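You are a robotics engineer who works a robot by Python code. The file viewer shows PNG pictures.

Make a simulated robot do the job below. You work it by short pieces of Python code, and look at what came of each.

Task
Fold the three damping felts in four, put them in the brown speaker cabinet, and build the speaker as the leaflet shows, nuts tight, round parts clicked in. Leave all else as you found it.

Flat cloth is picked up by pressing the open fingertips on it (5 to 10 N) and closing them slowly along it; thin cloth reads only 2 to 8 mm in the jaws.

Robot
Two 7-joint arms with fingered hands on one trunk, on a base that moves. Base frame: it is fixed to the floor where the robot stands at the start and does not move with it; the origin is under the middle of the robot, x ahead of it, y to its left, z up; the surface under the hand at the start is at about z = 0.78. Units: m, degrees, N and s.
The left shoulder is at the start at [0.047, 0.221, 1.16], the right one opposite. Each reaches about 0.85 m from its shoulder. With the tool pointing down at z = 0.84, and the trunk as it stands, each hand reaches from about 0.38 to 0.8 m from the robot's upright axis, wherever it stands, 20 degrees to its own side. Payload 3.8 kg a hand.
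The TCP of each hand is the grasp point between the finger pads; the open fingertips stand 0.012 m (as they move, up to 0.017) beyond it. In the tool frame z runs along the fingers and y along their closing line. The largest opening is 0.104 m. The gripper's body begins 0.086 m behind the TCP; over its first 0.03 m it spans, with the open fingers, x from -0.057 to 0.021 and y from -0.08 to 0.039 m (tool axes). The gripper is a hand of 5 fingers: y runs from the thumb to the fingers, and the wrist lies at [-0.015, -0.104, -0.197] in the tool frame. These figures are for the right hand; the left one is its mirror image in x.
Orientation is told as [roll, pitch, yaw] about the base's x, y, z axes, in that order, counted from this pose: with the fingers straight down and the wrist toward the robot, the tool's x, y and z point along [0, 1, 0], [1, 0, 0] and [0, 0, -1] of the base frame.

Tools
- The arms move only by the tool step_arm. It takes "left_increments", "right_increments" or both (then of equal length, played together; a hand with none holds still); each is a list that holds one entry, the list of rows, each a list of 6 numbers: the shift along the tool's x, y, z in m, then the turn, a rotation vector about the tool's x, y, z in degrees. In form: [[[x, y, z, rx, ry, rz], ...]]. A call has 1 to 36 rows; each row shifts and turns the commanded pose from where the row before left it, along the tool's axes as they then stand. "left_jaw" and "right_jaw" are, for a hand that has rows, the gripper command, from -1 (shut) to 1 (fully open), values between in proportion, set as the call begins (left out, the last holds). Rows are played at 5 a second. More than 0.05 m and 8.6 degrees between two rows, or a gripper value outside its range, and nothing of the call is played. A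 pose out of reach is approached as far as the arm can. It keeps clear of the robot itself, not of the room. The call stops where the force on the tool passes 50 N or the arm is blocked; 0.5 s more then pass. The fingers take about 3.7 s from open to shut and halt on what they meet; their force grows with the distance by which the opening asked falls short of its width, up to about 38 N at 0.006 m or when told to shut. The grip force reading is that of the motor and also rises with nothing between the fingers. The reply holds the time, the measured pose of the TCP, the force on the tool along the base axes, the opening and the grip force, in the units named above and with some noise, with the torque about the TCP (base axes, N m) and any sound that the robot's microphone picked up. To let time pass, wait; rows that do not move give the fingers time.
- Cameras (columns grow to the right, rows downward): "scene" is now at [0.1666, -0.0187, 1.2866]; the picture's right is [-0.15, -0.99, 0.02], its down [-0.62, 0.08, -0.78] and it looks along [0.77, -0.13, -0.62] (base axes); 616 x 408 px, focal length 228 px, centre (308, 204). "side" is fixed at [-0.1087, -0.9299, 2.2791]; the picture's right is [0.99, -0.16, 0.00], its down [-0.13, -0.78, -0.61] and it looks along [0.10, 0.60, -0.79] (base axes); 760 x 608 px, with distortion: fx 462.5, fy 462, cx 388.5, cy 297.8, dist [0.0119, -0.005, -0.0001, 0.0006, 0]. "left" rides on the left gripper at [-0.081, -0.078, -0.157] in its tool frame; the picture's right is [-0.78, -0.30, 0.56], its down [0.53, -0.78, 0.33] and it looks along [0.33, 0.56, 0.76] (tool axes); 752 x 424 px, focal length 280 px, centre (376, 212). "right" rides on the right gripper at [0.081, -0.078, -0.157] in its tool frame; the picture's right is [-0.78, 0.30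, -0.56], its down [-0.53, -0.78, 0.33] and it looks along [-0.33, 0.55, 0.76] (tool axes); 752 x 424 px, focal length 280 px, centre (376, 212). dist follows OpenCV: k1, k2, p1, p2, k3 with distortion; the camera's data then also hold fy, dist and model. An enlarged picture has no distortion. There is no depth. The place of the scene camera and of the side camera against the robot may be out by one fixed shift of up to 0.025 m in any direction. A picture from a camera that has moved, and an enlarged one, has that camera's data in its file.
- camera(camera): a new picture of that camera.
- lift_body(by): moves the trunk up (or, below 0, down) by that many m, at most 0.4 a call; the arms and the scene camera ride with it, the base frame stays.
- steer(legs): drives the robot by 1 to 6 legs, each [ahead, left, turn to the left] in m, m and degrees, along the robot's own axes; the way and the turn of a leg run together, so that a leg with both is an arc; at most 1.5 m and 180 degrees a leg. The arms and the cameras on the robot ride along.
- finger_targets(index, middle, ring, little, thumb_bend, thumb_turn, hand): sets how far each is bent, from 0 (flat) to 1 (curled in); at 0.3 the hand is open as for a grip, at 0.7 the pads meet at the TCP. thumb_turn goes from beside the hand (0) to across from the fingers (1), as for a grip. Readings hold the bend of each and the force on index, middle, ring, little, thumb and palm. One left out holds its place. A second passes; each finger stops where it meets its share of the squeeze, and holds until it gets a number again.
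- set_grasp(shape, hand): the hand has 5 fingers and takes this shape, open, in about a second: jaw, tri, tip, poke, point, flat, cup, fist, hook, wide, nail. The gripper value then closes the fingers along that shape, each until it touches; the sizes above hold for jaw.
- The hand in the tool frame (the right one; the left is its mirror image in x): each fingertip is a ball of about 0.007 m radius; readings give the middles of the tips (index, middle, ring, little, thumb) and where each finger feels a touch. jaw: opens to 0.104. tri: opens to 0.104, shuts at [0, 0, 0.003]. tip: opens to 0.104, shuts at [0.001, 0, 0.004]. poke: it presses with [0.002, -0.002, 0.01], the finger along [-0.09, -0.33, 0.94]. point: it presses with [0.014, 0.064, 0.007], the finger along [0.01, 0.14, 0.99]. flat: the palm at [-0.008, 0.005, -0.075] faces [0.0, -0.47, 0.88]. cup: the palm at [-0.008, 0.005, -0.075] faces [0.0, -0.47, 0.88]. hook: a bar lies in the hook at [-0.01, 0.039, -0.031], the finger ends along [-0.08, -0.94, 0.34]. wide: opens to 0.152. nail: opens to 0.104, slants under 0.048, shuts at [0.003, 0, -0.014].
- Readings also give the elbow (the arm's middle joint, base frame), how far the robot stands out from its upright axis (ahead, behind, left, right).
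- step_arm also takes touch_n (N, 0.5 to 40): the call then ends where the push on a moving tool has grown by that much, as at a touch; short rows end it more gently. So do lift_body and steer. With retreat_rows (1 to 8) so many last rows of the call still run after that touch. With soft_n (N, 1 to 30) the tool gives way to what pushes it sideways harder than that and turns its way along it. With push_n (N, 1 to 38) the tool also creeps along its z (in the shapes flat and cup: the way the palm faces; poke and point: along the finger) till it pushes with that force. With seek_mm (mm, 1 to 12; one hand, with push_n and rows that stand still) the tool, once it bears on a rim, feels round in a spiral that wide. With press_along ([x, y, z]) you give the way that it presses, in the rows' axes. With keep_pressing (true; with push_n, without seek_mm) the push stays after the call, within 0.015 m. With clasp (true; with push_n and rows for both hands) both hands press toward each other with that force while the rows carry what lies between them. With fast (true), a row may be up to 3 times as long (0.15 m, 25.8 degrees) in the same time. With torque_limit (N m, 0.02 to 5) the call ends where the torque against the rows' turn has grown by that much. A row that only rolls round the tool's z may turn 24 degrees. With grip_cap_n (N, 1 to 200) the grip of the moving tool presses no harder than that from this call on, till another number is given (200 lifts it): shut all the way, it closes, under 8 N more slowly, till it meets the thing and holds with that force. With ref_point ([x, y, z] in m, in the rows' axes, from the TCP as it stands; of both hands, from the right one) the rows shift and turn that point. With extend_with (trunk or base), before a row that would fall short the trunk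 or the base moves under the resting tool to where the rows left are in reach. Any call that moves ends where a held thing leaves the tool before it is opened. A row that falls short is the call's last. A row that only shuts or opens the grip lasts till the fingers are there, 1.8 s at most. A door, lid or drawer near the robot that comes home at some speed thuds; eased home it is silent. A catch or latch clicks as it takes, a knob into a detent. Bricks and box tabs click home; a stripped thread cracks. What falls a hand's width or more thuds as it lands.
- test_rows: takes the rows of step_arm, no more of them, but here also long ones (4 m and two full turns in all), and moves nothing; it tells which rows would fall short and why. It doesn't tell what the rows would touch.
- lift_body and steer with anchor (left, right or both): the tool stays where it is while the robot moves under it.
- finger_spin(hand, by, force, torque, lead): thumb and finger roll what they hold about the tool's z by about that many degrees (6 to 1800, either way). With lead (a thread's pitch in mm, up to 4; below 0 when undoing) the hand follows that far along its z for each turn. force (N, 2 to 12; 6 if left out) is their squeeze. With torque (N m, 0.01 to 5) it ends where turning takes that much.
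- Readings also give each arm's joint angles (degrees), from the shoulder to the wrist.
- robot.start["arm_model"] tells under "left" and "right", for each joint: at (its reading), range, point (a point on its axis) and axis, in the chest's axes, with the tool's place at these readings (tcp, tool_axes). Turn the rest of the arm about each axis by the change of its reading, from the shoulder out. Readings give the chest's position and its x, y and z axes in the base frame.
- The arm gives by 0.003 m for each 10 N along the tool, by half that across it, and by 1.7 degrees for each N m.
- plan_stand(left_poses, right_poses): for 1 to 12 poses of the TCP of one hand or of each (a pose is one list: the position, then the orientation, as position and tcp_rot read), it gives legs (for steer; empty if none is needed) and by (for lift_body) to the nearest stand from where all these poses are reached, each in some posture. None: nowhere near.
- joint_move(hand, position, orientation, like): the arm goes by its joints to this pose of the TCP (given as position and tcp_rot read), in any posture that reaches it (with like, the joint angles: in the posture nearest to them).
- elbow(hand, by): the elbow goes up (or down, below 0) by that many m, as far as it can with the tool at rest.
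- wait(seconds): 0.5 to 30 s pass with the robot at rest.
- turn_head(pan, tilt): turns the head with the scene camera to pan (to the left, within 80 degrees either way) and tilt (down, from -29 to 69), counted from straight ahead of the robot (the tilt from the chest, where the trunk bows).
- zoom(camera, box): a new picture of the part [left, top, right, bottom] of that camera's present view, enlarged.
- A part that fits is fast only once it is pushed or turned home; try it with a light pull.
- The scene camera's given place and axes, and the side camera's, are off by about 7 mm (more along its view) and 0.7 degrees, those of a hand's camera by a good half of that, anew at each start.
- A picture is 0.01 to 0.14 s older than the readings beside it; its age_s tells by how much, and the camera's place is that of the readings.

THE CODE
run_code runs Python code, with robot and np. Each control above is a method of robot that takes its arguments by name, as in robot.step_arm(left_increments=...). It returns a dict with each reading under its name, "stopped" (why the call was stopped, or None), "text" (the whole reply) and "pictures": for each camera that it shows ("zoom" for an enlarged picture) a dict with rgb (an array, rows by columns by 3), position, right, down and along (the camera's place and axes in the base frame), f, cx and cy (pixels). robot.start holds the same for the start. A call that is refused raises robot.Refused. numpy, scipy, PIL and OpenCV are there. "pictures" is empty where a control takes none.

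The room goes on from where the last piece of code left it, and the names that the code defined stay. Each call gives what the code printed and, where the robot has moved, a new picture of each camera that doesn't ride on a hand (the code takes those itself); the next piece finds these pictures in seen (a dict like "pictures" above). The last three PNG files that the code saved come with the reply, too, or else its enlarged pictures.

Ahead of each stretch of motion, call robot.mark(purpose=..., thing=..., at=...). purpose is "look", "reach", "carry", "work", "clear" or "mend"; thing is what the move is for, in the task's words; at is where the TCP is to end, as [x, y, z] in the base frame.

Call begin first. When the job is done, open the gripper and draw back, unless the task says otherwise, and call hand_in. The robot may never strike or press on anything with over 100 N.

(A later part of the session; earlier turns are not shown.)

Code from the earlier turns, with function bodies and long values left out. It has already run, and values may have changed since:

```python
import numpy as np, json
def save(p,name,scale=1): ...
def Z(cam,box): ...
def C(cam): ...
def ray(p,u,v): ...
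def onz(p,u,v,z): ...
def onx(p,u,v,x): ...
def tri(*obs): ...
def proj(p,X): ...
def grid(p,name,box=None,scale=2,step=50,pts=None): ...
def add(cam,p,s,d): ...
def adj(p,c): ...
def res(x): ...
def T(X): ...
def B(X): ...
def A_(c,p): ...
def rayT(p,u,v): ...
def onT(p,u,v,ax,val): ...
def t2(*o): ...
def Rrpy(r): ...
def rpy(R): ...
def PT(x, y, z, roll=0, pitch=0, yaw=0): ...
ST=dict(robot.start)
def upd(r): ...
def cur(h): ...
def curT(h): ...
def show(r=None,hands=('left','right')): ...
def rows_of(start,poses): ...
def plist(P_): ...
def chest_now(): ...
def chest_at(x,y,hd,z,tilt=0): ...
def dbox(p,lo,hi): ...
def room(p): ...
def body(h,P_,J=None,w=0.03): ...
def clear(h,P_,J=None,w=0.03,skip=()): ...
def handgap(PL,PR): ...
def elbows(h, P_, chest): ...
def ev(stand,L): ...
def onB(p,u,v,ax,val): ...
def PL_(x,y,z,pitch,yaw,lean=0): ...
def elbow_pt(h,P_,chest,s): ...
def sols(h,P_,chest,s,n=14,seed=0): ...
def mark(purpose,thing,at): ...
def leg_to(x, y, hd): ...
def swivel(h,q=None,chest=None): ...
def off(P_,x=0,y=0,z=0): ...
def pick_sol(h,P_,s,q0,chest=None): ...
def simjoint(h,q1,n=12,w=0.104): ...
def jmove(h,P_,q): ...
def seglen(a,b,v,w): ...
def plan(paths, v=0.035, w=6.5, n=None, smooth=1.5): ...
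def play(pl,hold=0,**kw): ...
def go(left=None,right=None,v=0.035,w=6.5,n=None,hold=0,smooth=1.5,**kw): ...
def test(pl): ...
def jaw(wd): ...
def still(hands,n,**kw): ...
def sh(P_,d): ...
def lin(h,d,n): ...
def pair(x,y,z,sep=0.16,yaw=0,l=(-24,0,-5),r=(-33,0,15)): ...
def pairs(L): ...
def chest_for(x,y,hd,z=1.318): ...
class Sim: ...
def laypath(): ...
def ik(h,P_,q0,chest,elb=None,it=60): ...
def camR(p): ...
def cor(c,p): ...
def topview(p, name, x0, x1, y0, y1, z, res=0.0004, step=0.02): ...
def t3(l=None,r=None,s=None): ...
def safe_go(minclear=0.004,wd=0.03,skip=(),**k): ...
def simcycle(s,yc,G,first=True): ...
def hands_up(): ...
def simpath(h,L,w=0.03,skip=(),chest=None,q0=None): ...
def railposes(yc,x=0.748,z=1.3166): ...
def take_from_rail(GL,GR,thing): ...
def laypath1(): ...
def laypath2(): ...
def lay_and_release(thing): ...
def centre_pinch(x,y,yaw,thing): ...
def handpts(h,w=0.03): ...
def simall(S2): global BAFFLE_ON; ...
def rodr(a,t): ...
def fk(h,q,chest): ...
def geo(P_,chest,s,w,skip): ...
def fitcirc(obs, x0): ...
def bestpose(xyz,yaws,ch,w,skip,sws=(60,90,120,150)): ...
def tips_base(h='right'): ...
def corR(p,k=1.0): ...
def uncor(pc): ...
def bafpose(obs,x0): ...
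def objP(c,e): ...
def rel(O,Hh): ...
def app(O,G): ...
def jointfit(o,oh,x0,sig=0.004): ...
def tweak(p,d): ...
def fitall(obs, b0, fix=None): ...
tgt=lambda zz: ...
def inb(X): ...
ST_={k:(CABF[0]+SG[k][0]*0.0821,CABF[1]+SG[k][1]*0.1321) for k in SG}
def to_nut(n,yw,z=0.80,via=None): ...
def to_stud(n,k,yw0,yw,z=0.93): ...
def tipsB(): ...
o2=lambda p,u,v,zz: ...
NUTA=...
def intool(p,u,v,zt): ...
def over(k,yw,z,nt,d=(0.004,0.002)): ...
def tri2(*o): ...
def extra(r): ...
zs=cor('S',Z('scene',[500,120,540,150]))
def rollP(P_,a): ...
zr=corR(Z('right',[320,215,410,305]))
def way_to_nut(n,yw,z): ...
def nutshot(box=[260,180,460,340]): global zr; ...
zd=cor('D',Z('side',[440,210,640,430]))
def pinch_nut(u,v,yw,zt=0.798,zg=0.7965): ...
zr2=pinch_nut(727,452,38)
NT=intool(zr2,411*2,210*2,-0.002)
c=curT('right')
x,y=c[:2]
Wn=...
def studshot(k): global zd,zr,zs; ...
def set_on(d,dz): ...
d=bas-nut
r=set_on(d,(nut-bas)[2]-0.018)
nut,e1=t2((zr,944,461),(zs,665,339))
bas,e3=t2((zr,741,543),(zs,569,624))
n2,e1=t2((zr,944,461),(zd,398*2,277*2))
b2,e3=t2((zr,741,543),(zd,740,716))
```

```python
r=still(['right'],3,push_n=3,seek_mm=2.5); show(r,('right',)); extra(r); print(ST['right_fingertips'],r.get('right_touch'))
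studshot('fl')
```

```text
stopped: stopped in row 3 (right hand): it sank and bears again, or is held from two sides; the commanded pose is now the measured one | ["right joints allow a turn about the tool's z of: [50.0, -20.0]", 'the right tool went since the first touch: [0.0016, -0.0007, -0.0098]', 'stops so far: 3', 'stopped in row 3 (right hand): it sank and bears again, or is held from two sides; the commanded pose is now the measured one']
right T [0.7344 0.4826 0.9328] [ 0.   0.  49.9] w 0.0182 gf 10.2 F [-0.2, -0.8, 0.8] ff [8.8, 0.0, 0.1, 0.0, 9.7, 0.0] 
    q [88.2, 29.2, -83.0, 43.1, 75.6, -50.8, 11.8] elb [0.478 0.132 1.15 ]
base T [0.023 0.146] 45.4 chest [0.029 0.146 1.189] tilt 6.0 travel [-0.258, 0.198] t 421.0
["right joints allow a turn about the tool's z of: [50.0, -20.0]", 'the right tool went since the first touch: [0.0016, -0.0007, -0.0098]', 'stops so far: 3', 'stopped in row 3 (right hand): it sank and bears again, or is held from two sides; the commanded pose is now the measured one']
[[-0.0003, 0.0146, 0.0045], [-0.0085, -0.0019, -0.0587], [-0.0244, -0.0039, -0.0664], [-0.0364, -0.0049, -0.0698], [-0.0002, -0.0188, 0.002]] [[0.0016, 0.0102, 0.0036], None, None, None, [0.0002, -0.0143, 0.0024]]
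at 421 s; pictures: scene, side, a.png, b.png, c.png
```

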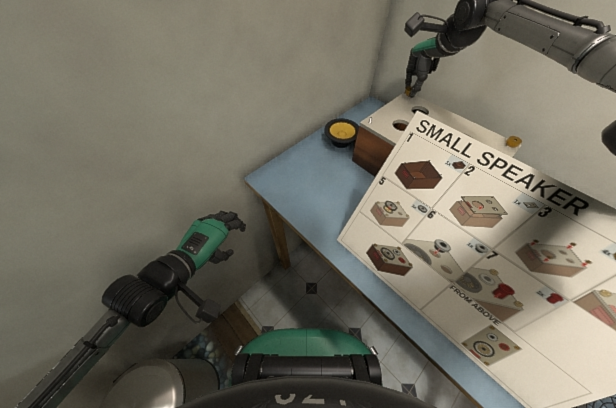

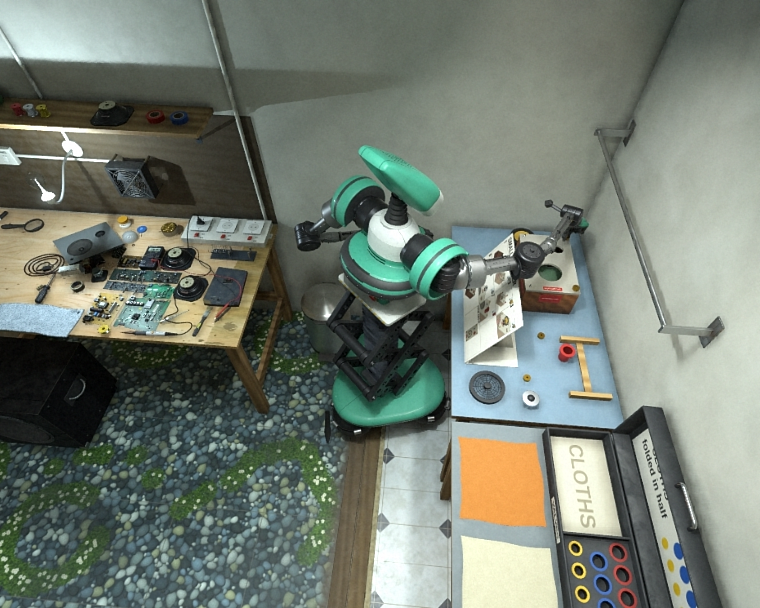

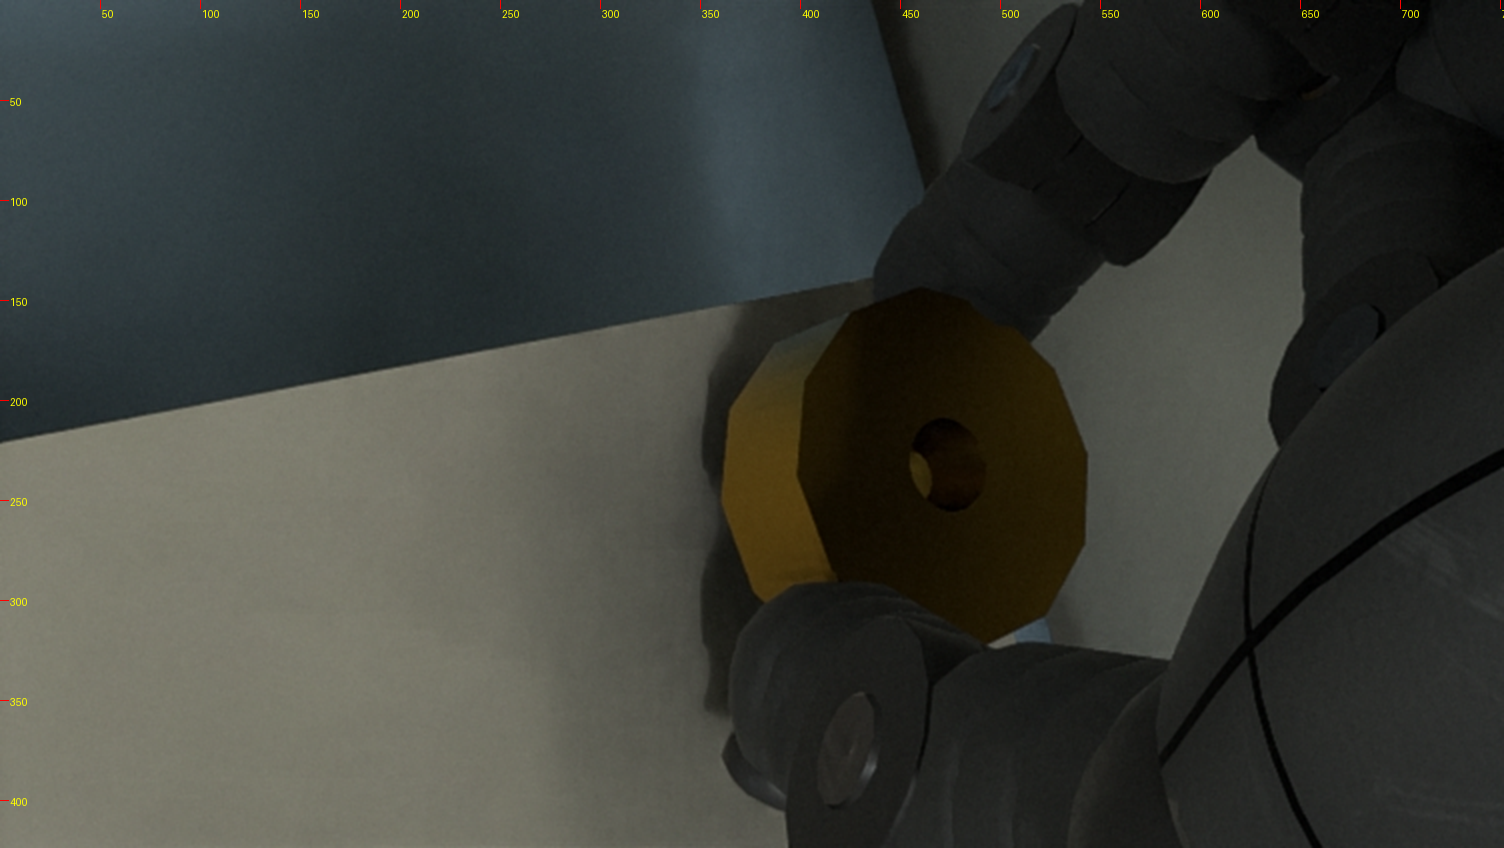

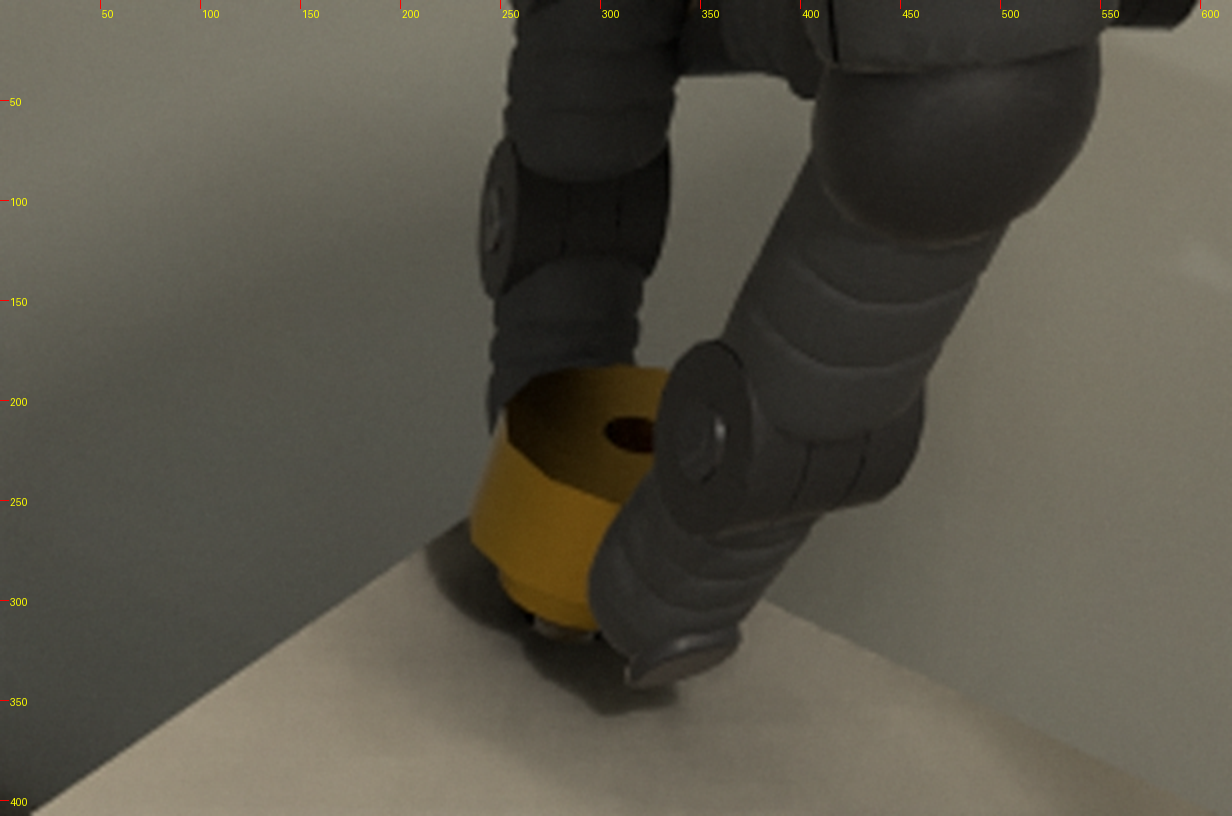

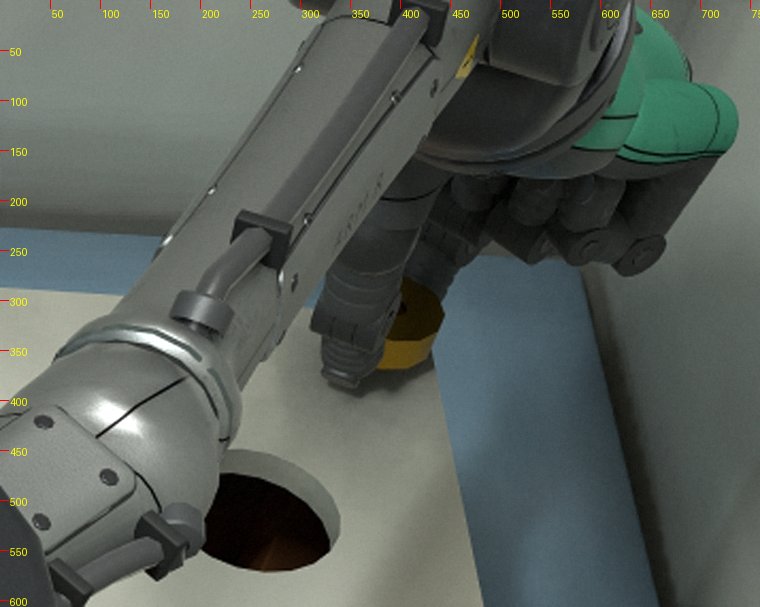

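```python
mark('work','nut',cur('right')[0]+[0,0,-0.003])
r=upd(robot.finger_spin(hand='right',by=1600,force=8,torque=0.3,lead=1.25)); show(r,('right',)); extra(r); print(ST['right_fingertips'],ST['right_wrist_torque'])
studshot('fl')
```

```text
stopped: None | ['stops so far: 3', 'fingers rolled: 1019.0', 'strokes: 27']
right T [0.7353 0.4831 0.9271] [ 0.7 -0.8 21. ] w 0.0312 gf 0.0 F [1.1, 0.5, 2.9] ff [0.1, 0.0, 0.0, 0.0, 2.6, 0.0] 
    q [83.2, 24.7, -72.7, 45.4, 45.5, -63.3, 50.1] elb [0.467 0.15  1.13 ]
base T [0.023 0.146] 45.4 chest [0.029 0.146 1.189] tilt 6.0 travel [-0.259, 0.198] t 493.1
['stops so far: 3', 'fingers rolled: 1019.0', 'strokes: 27']
[[-0.0008, 0.0194, 0.0042], [-0.0079, -0.0023, -0.0575], [-0.0258, -0.0036, -0.0663], [-0.0364, -0.0049, -0.0698], [-0.0028, -0.0287, 0.0019]] [-0.08, 0.12, 0.0]
at 493 s; pictures: scene, side, a.png, b.png, c.png
```

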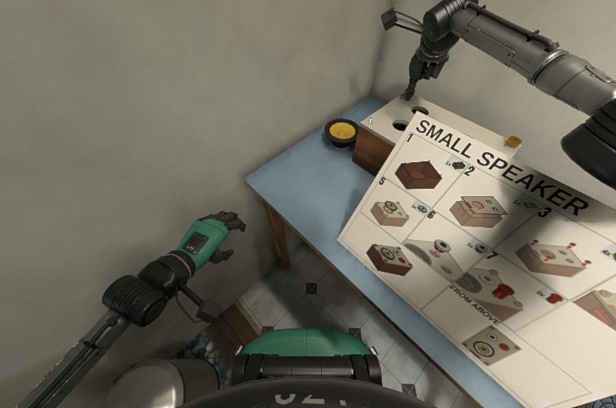

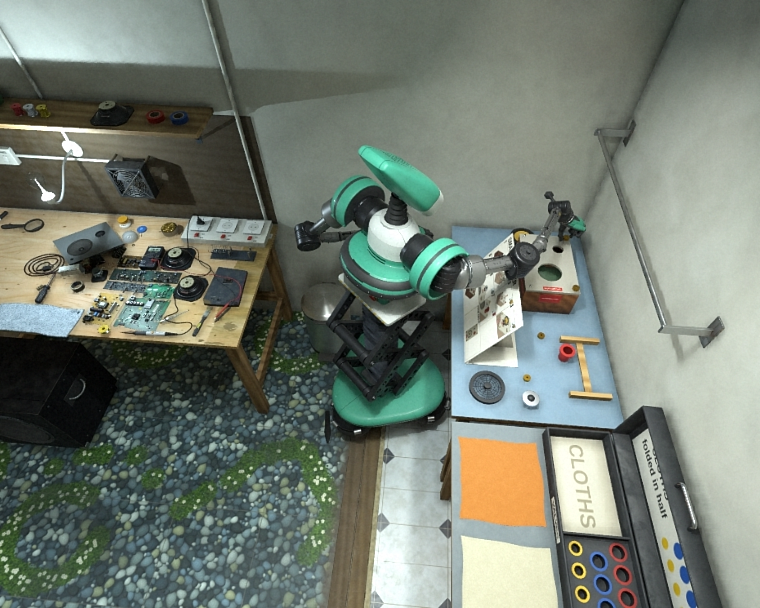

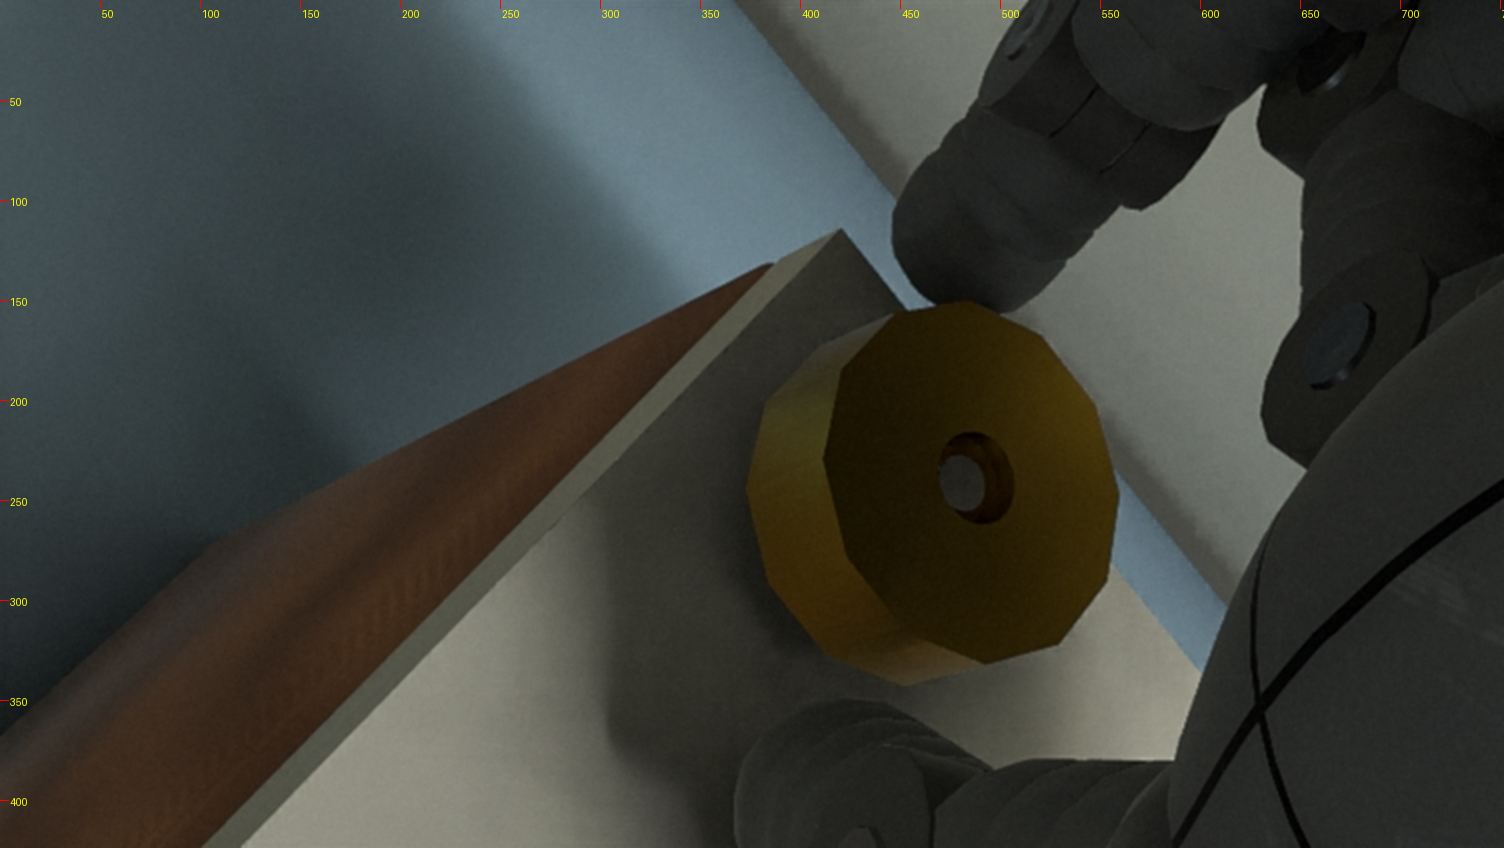

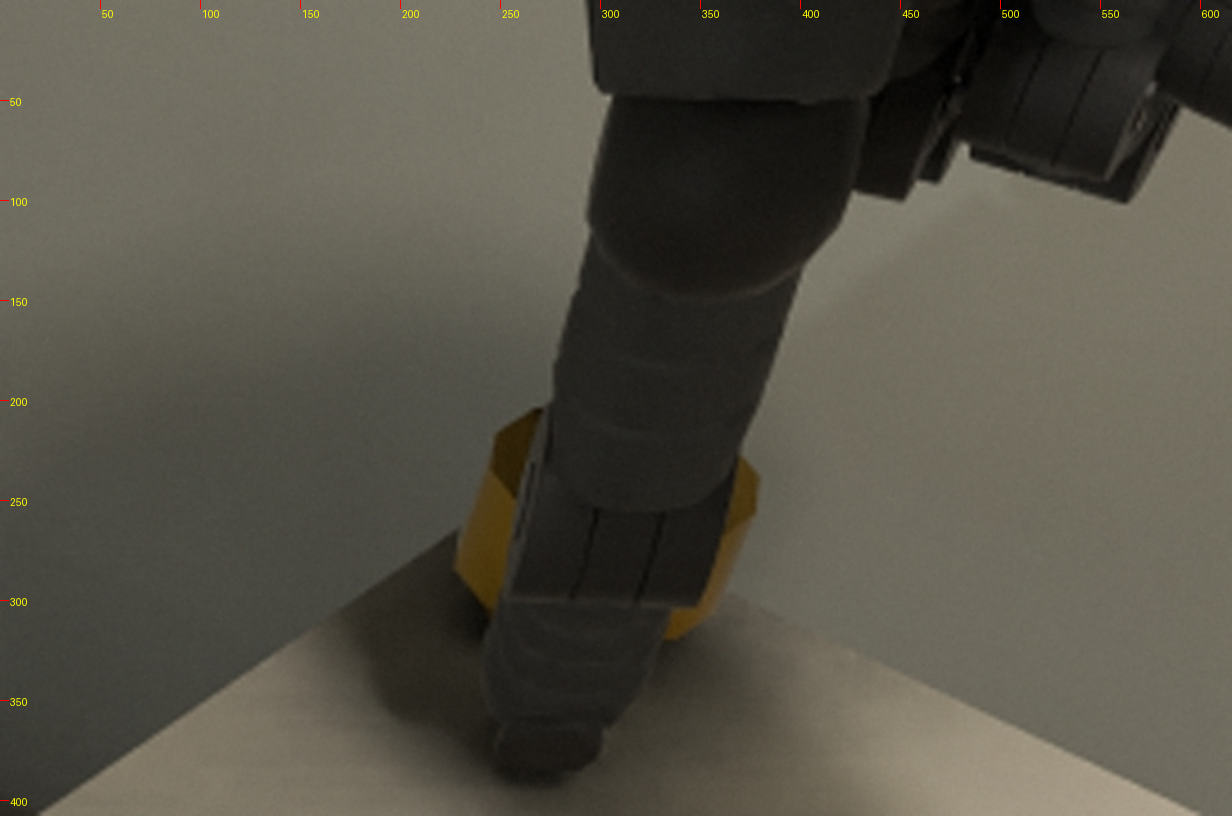

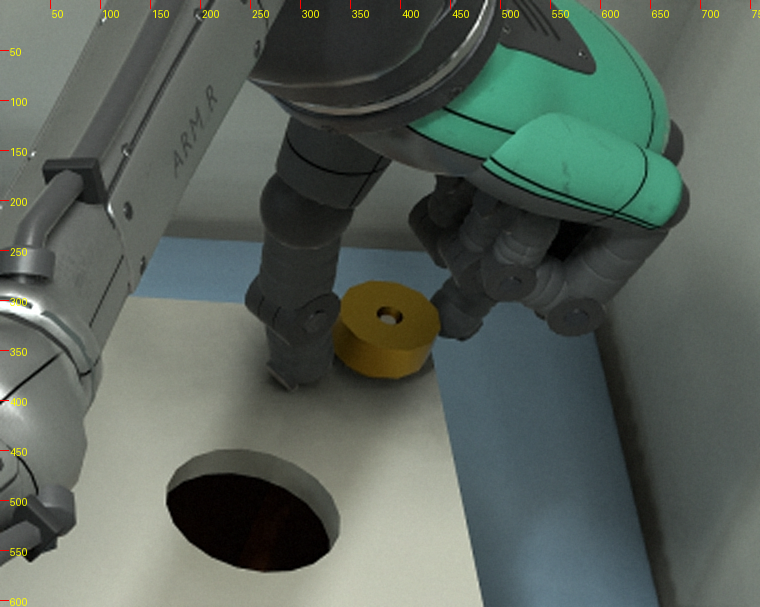

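```python
print(swivel('right'),clear('right',cur('right'),None,0.03,('table','cab')))
nut,e1=t2((zr,977,477),(zd,390*2,315*2)); print(nut,e1)
ax=intool(zr,977,477,0.0); print(ax)
Pc=cur('right'); Xn=T(off(Pc,*ax)[0]); print(Xn)
with Sim() as s:
    s.go('back',{'right':[off(PT(Xn[0],Xn[1],0.9295,0,0,52),0,0.001,0)]},w=0.04,skip=('table','cab'))
    s.go('turn',{'right':[off(PT(Xn[0],Xn[1],0.9295,0,0,15),0,0.001,0)]},w=0.04,skip=('table','cab'))
```

```text
(74.0, 0.595) (0.071, 'wallB', 10)
[0.7308 0.4798 0.9304] [0.0015 0.0015]
[-0.0039 -0.0019  0.    ]
[0.7349 0.4787 0.927 ]
   back r (0.011, 'leaf', 20) row 2 / 7 err 0.0 [ 82  30 -68  45  66 -55   8] (70.7, 0.595, 0.139)
   turn r (0.013, 'leaf', 20) row 0 / 8 err 0.0002 [ 85  24 -75  45  45 -67  57] (76.2, 0.595, 0.151)
at 493 s; pictures: none, as the robot has not moved
```

```python
r=go(right=[off(PT(0.7342,0.4793,0.9293,0,0,26),0,0.001,0)],n=1,right_jaw=jaw(0.036))
r=upd(robot.elbow(hand='right',by=0.045)); print(r['stopped'],swivel('right'))
def tighten(X,yw,z,turn=35,lim=0.27):
    Pg=off(PT(X[0],X[1],z,0,0,yw),0,0.001,0)
    r=safe_go(right=[Pg],wd=0.036,skip=('table','cab'),minclear=0.008)
    r=still(['right'],1,right_jaw=-1,grip_cap_n=30); show(r,('right',)); print(ST['right_fingertips'],r.get('right_touch'),ST['right_wrist_torque'])
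    r=upd(robot.step_arm(right_increments=[[[0,0,0,0,0,2.5]]*int(turn/2.5)],torque_limit=lim)); show(r,('right',)); print(ST['right_fingertips'],r.get('right_touch'),ST['right_wrist_torque'])
    return r
r=tighten((0.7342,0.4793),50,0.9293)
zr=corR(Z('right',[310,215,410,305])); grid(zr,'a.png',scale=1,step=50)
za=cor('D',Z('side',[440,210,640,430])); save(za,'b.png',1)
```

```text
None (99.1, 0.593)
stopped: None | ["right joints allow a turn about the tool's z of: [50.0, -20.0]", 'stops so far: 3']
right T [0.7348 0.4806 0.9287] [ 0.  0. 50.] w 0.0167 gf 19.5 F [0.2, 2.1, 0.3] ff [15.9, 0.0, 0.0, 0.1, 14.3, 0.1] 
    q [91.9, 29.7, -93.6, 43.5, 83.6, -47.3, 12.5] elb [0.48  0.13  1.162]
base T [0.023 0.146] 45.4 chest [0.029 0.146 1.189] tilt 6.0 travel [-0.259, 0.198] t 498.3
[[0.0027, 0.0151, 0.004], [-0.0091, -0.003, -0.0533], [-0.025, -0.0077, -0.0613], [-0.036, -0.0069, -0.0665], [-0.0007, -0.0177, 0.003]] [[0.0023, 0.011, 0.0046], None, None, None, [0.001, -0.0129, 0.0032]] [-0.07, 0.02, 0.07]
stopped: stopped in row 9 (right hand): the torque grew by the amount asked; the commanded pose is now the measured one | ["right joints allow a turn about the tool's z of: [40.0, -40.0]", 'stops so far: 3', 'stopped in row 9 (right hand): the torque grew by the amount asked; the commanded pose is now the measured one']
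right T [0.7345 0.4803 0.9281] [ 0.2  0.2 32. ] w 0.0156 gf 29.8 F [2.2, 2.0, 0.2] ff [32.3, 0.0, 0.0, 0.0, 29.7, 0.0] 
    q [95.1, 28.0, -101.1, 46.8, 73.2, -51.1, 41.8] elb [0.477 0.139 1.173]
base T [0.023 0.146] 45.4 chest [0.03  0.146 1.19 ] tilt 6.1 travel [-0.259, 0.198] t 501.7
[[-0.0005, 0.0155, 0.0033], [-0.0088, -0.0018, -0.0589], [-0.0246, -0.0051, -0.0653], [-0.0368, -0.0061, -0.07], [0.0006, -0.0179, 0.0027]] [[-0.0001, 0.011, 0.0037], None, None, None, [0.0017, -0.0139, 0.0015]] [-0.04, 0.04, 0.32]
at 502 s; pictures: scene, side, a.png, b.png
```

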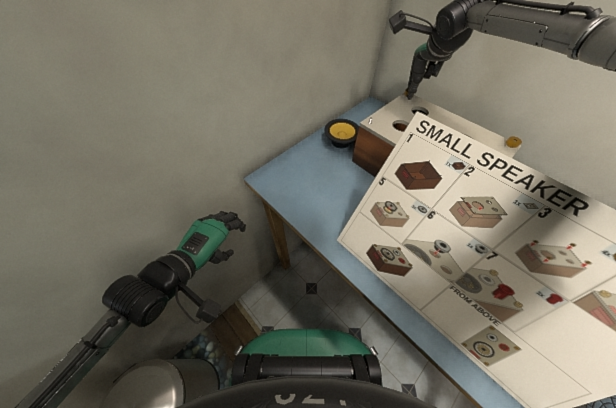

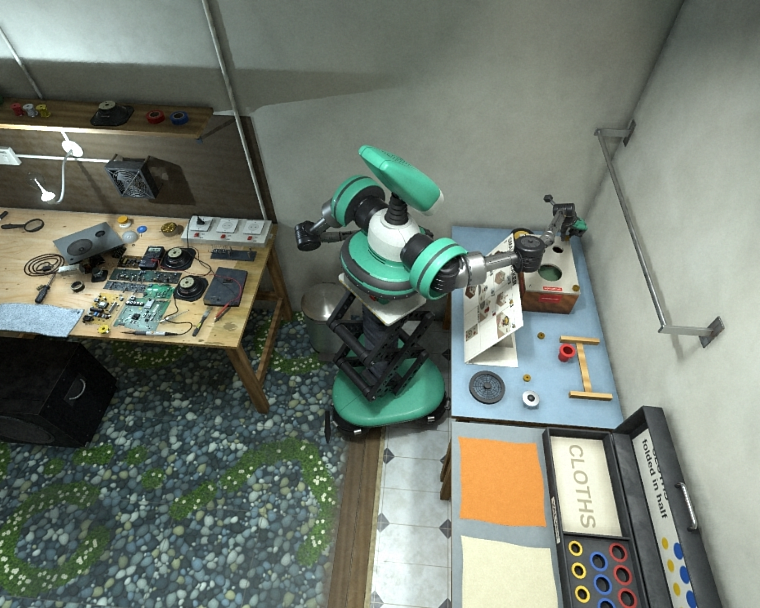

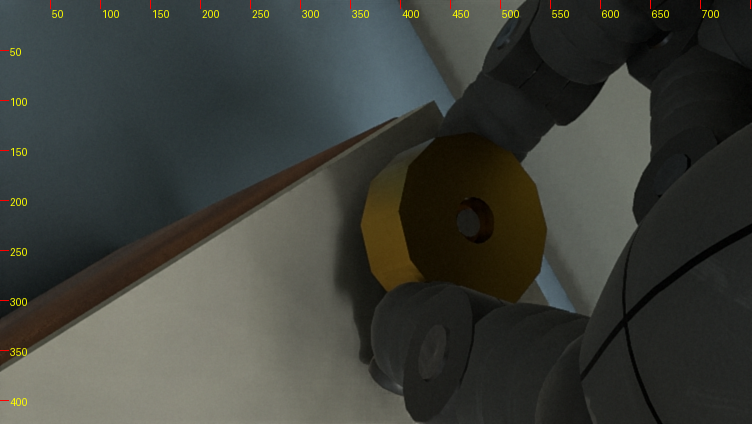

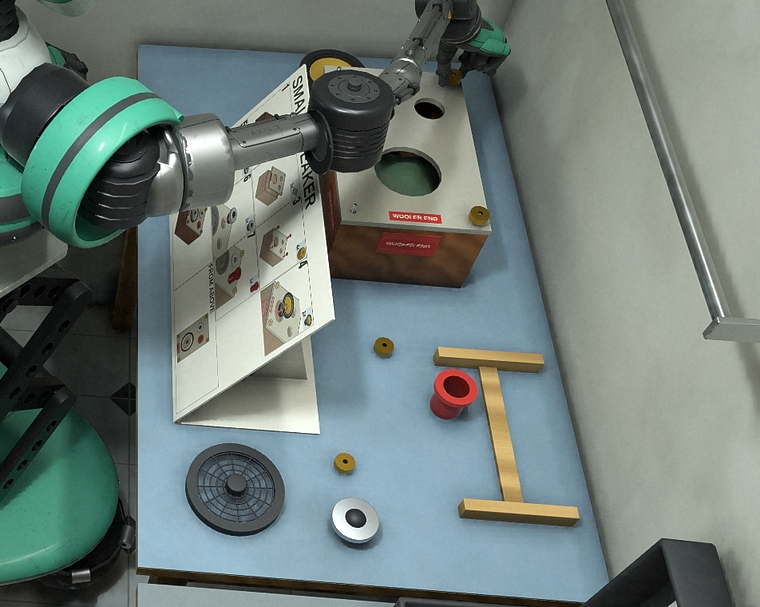

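```python
Pc=cur('right'); x,y=NUTA['B']
WB=[sh(Pc,[0,0,0.022]),PT(0.70,0.40,0.985,0,0,45),PT(0.65,0.17,0.99,0,0,85),PT(x+0.008,y+0.01,0.945,0,0,95),PT(x,y,0.88,0,0,95),PT(x,y,0.832,0,0,95)]
with Sim() as s:
    s.go('toB',{'right':WB},w=0.04,skip=('table','cab'))
    s.go('down',{'right':[PT(x,y,0.7975,0,0,95)]},w=0.04,skip=('table',))
    s.go('to nr',{'right':[PT(x+0.003,y,0.87,0,0,97),PT(x,y+0.01,0.95,0,0,105),PT(0.58,0.17,0.975,0,0,118),over('nr',120,0.97,NT),over('nr',120,0.93,NT)]},w=0.03,skip=('table',))
mark('clear','nut',WB[0][0])
r=still(['right'],1,right_jaw=jaw(0.04),grip_cap_n=12)
mark('reach','nut',B([x,y,0.7975]))
r=safe_go(right=WB,v=0.035,wd=0.04,skip=('table','cab'),minclear=0.015); show(r,('right',)); print(swivel('right'))
nutshot()
```

```text
toB r (0.034, 'leaf', 19) row 15 / 18 err 0.0001 [ 103  102 -120   97  124  -49  -74] (103.7, 0.454, 0.127)
   down r (0.036, 'leaf', 24) row 2 / 3 err 0.0 [ 112   99 -135   94  127  -45  -79] (107.1, 0.467, -0.197)
   to nr r (0.023, 'cab', 12) row 11 / 12 err 0.0 [ 123   85 -127  104  124  -62  -68] (97.3, 0.428, -0.144)
stopped: None | ["right joints allow a turn about the tool's z of: [30.0, -130.0]", 'stops so far: 3']
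right T [0.6193 0.0791 0.8326] [-0.2  0.2 94.7] w 0.0403 gf 0.1 F [0.2, 0.3, 0.2] ff [0.1, 0.0, 0.0, 0.1, 0.0, 0.1] 
    q [93.2, 100.1, -112.3, 97.0, 126.3, -47.4, -74.6] elb [ 0.398 -0.199  1.172]
base T [0.023 0.146] 45.4 chest [0.029 0.146 1.189] tilt 6.1 travel [-0.259, 0.198] t 507.9
(106.4, 0.456)
at 508 s; pictures: scene, side, a.png
```

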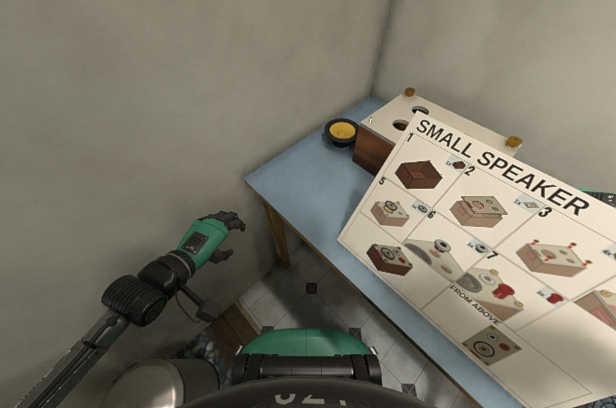

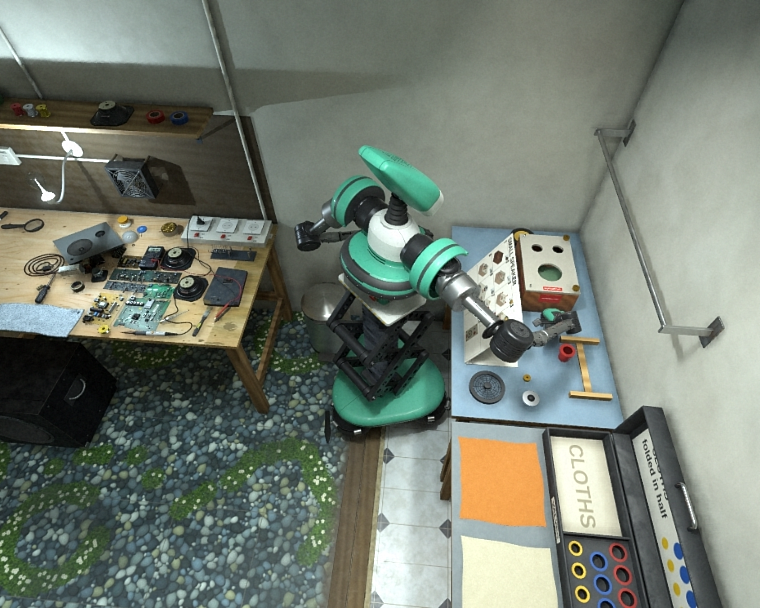

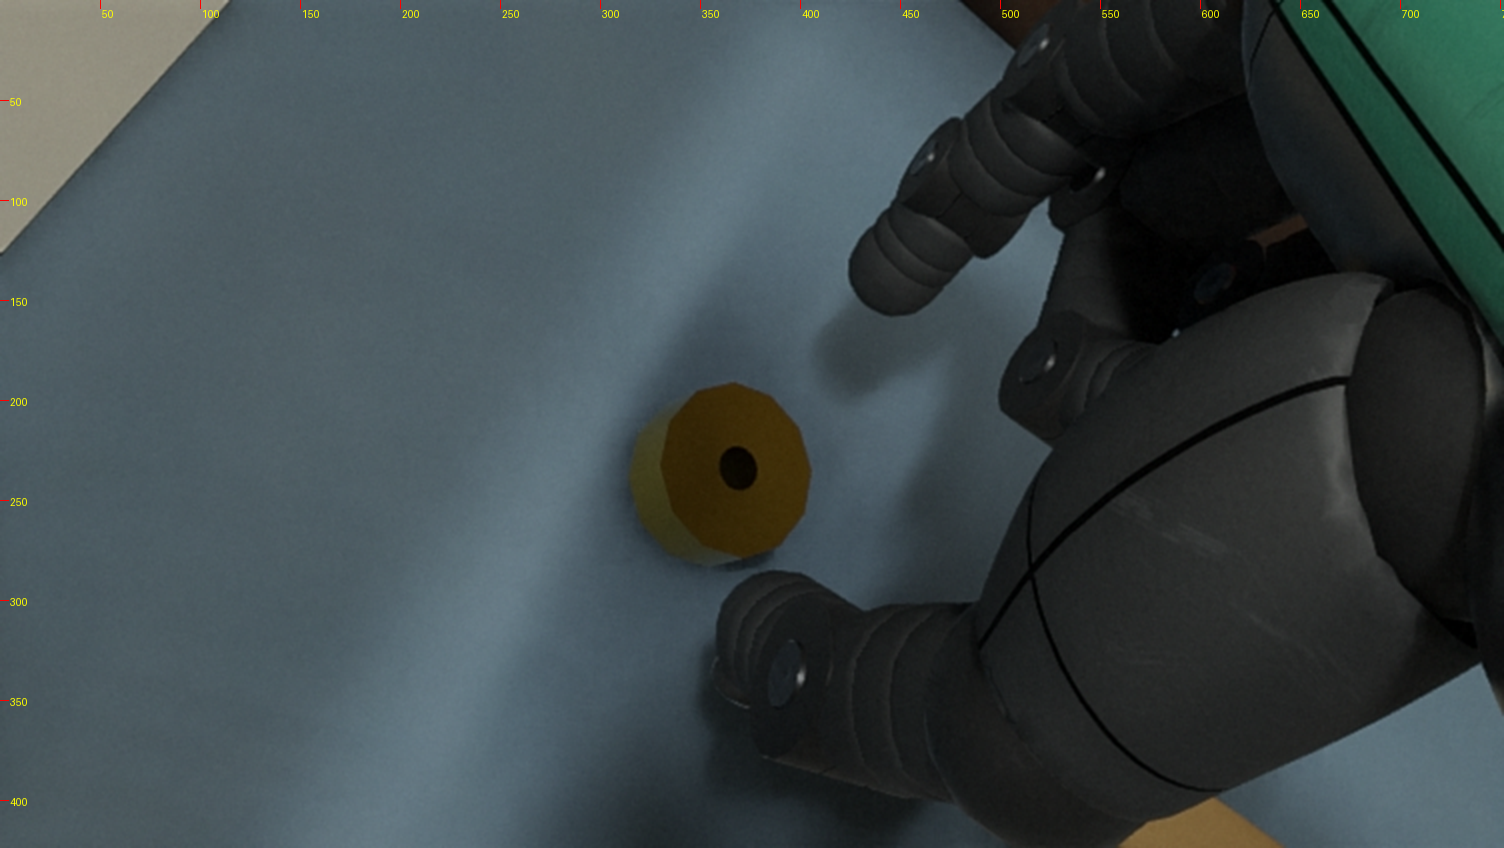

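```python
for zz in (0.794,0.797,0.80): print(zz,o2(zr,738,468,zz).round(4),np.linalg.norm(o2(zr,734,382,zz)-o2(zr,743,558,zz)))
zr2=pinch_nut(738,468,95,zt=0.7985,zg=0.797)
assert ST['right_width']>0.012
NT=np.array([-0.001,-0.0025,0]); c=curT('right'); x,y=c[:2]
mark('carry','nut',over('nr',118,0.935,NT)[0])
Wn=[PT(x+0.002,y,0.87,0,0,97),PT(x,y+0.01,0.95,0,0,105),PT(0.582,0.17,0.975,0,0,116),over('nr',118,0.972,NT,(0.004,0.003)),over('nr',118,0.96,NT,(0.004,0.003))]
r=safe_go(right=Wn,v=0.03,wd=0.03,skip=('table',),minclear=0.012)
show(r,('right',)); print(swivel('right'))
studshot('nr')
```

```text
0.794 [0.622  0.0829 0.794 ] 0.026423586707738717
0.797 [0.6208 0.0814 0.797 ] 0.026014576685034603
0.8 [0.6195 0.08   0.8   ] 0.025605566662330465
stopped: None | ["right joints allow a turn about the tool's z of: [30.0, -130.0]", 'stops so far: 3']
right T [0.6201 0.0815 0.7963] [ 0.3 -0.2 95.2] w 0.0403 gf 0.0 F [0.2, 0.1, 0.2] ff [0.0, 0.0, 0.0, 0.0, 0.0, 0.1] 
    q [91.1, 95.5, -117.0, 92.4, 133.5, -43.0, -82.1] elb [ 0.414 -0.183  1.169]
base T [0.023 0.146] 45.4 chest [0.029 0.146 1.189] tilt 6.1 travel [-0.259, 0.198] t 510.0
stopped: None | ["right joints allow a turn about the tool's z of: [30.0, -130.0]", 'stops so far: 3']
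right T [0.62   0.0815 0.7963] [ 0.3 -0.2 95.2] w 0.0198 gf 10.2 F [0.3, 0.1, 0.2] ff [9.4, 0.1, 0.0, 0.1, 9.4, 0.0] 
    q [91.1, 95.5, -117.0, 92.4, 133.5, -43.0, -82.1] elb [ 0.414 -0.183  1.169]
base T [0.023 0.146] 45.4 chest [0.029 0.146 1.189] tilt 6.1 travel [-0.259, 0.198] t 511.7
[[-0.0002, 0.013, 0.0043], [-0.0077, -0.0045, -0.0534], [-0.0251, -0.0069, -0.0608], [-0.0352, -0.0068, -0.0673], [-0.0002, -0.0196, 0.003]] [[0.0008, 0.0088, 0.0039], None, None, None, [-0.0007, -0.0155, 0.0022]]
stopped: None | ["right joints allow a turn about the tool's z of: [200.0, -130.0]", 'stops so far: 3']
right T [0.5611 0.2156 0.9599] [ -0.1   0.2 117.8] w 0.019 gf 10.5 F [0.1, 0.5, -0.3] ff [8.8, 0.1, 0.1, 0.1, 8.7, 0.0] 
    q [98.4, 86.6, -96.3, 105.4, 120.5, -65.9, -61.6] elb [ 0.446 -0.146  1.181]
base T [0.023 0.146] 45.4 chest [0.029 0.146 1.189] tilt 6.1 travel [-0.259, 0.198] t 515.3
(92.0, 0.424)
at 515 s; pictures: scene, side, a.png, b.png, c.png
```

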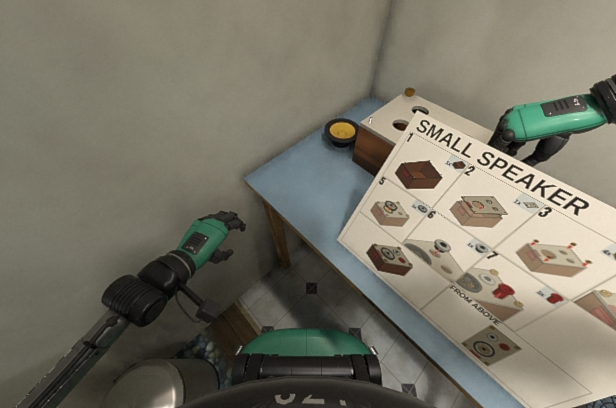

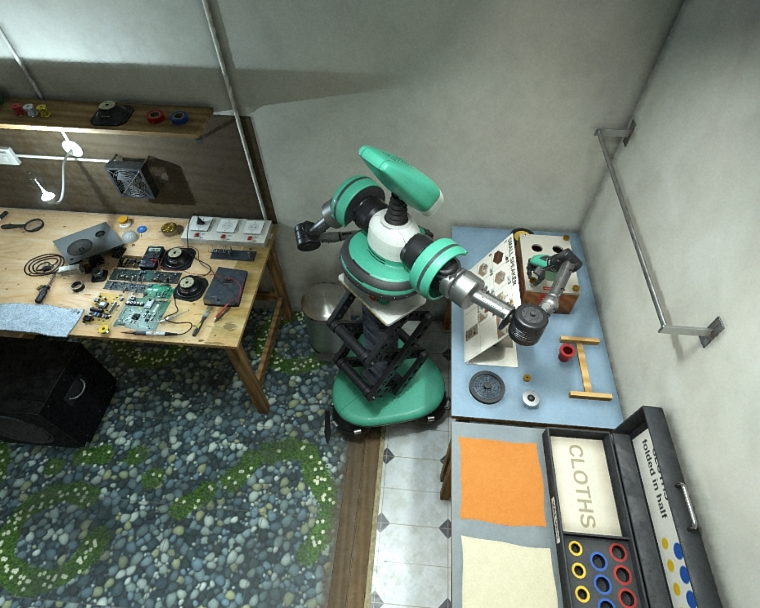

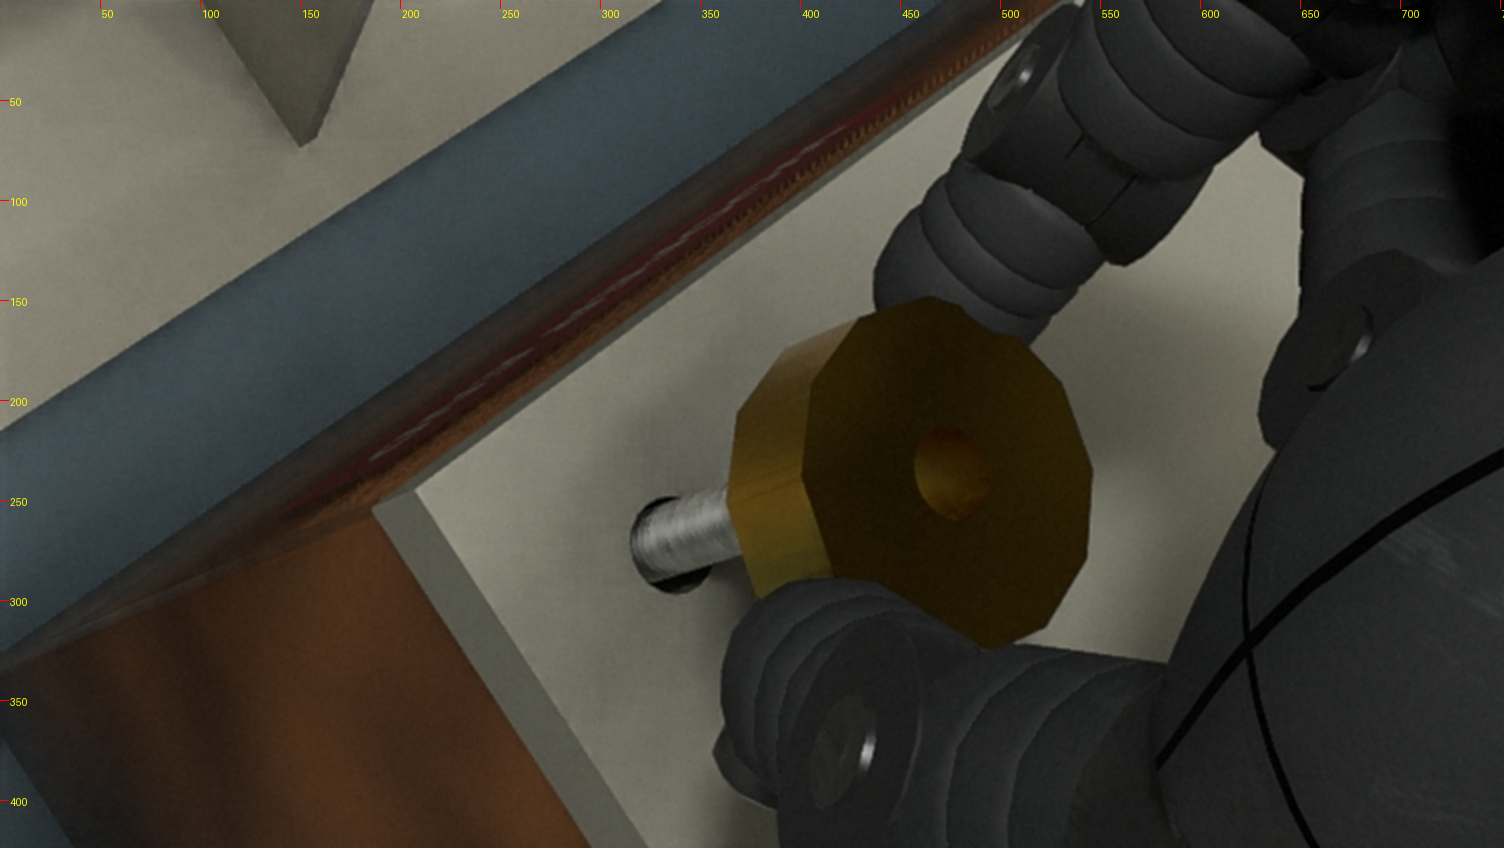

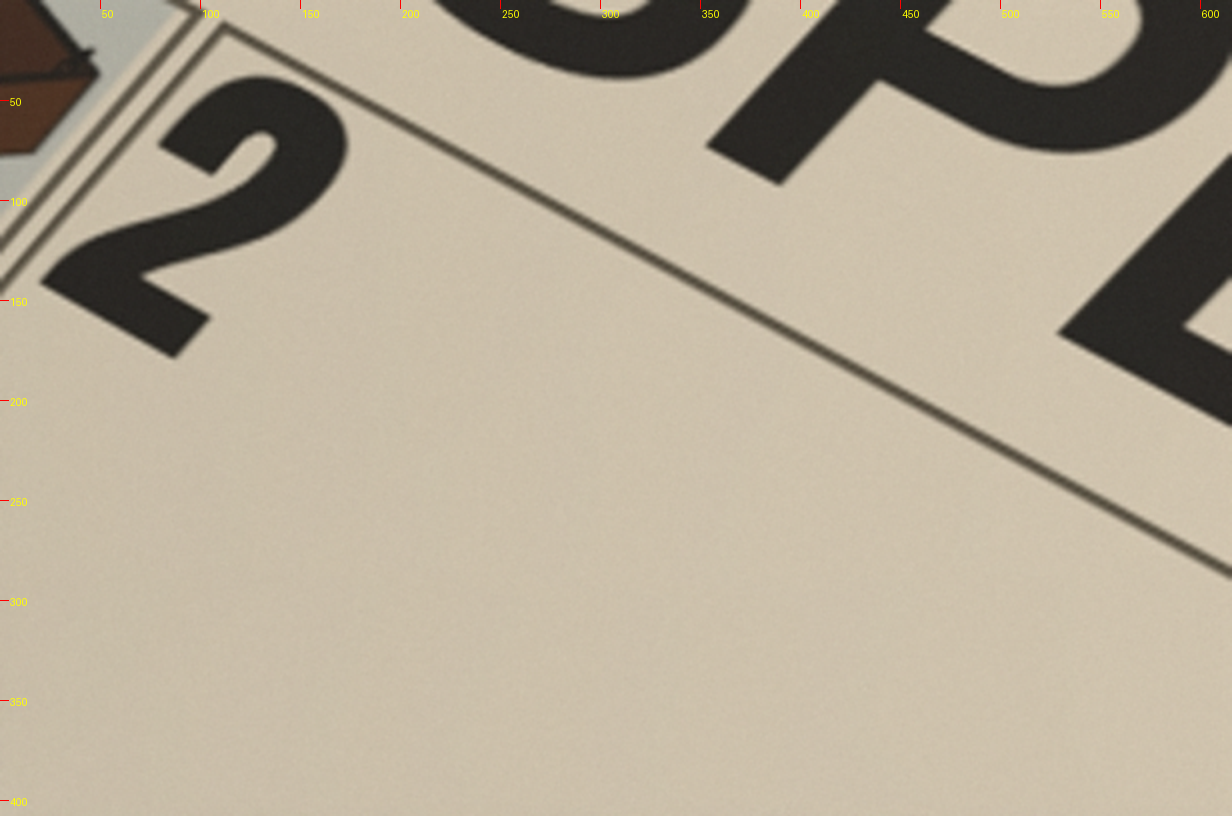

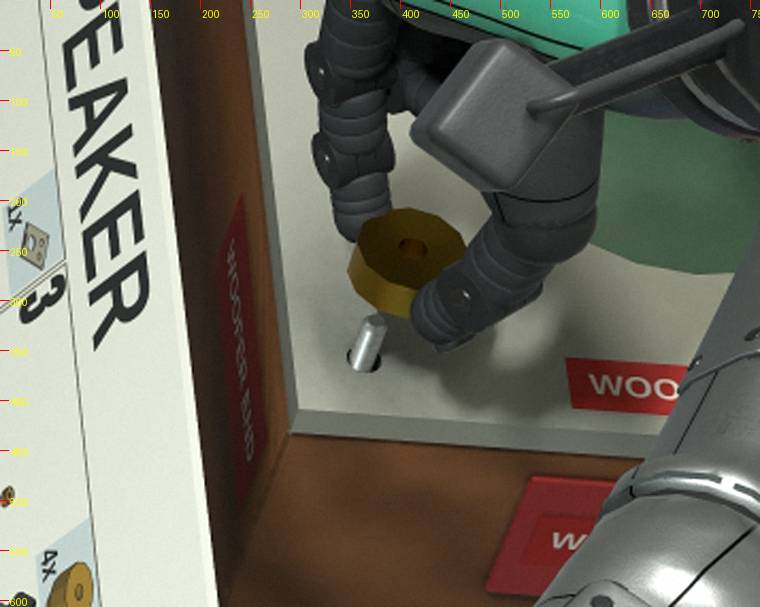

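```python
c=curT('right')
for zb in (0.916,0.918,0.92):
    nh=o2(zr,952,473,c[2]-0.0005); bh=o2(zr,667,545,zb)
    ns=onT(zd,413,249,2,0.9225+(c[2]-0.0005-zb)); bs=onT(zd,363,361,2,0.9225)
    print(zb,(bh-nh)[:2].round(4),(bs-ns)[:2].round(4))
print(t2((zr,952,473),(zd,826,498)),t2((zr,667,545),(zd,726,722)))
```

```text
0.916 [-0.0011  0.0018] [-0.0012  0.0017]
0.918 [-0.0015  0.0006] [-0.0019 -0.    ]
0.92 [-0.0019 -0.0005] [-0.0026 -0.0018]
(array([0.5656, 0.2228, 0.9477]), array([0.001, 0.001])) (array([0.5629, 0.2206, 0.9084]), array([0.001, 0.001]))
at 515 s; pictures: none, as the robot has not moved
```

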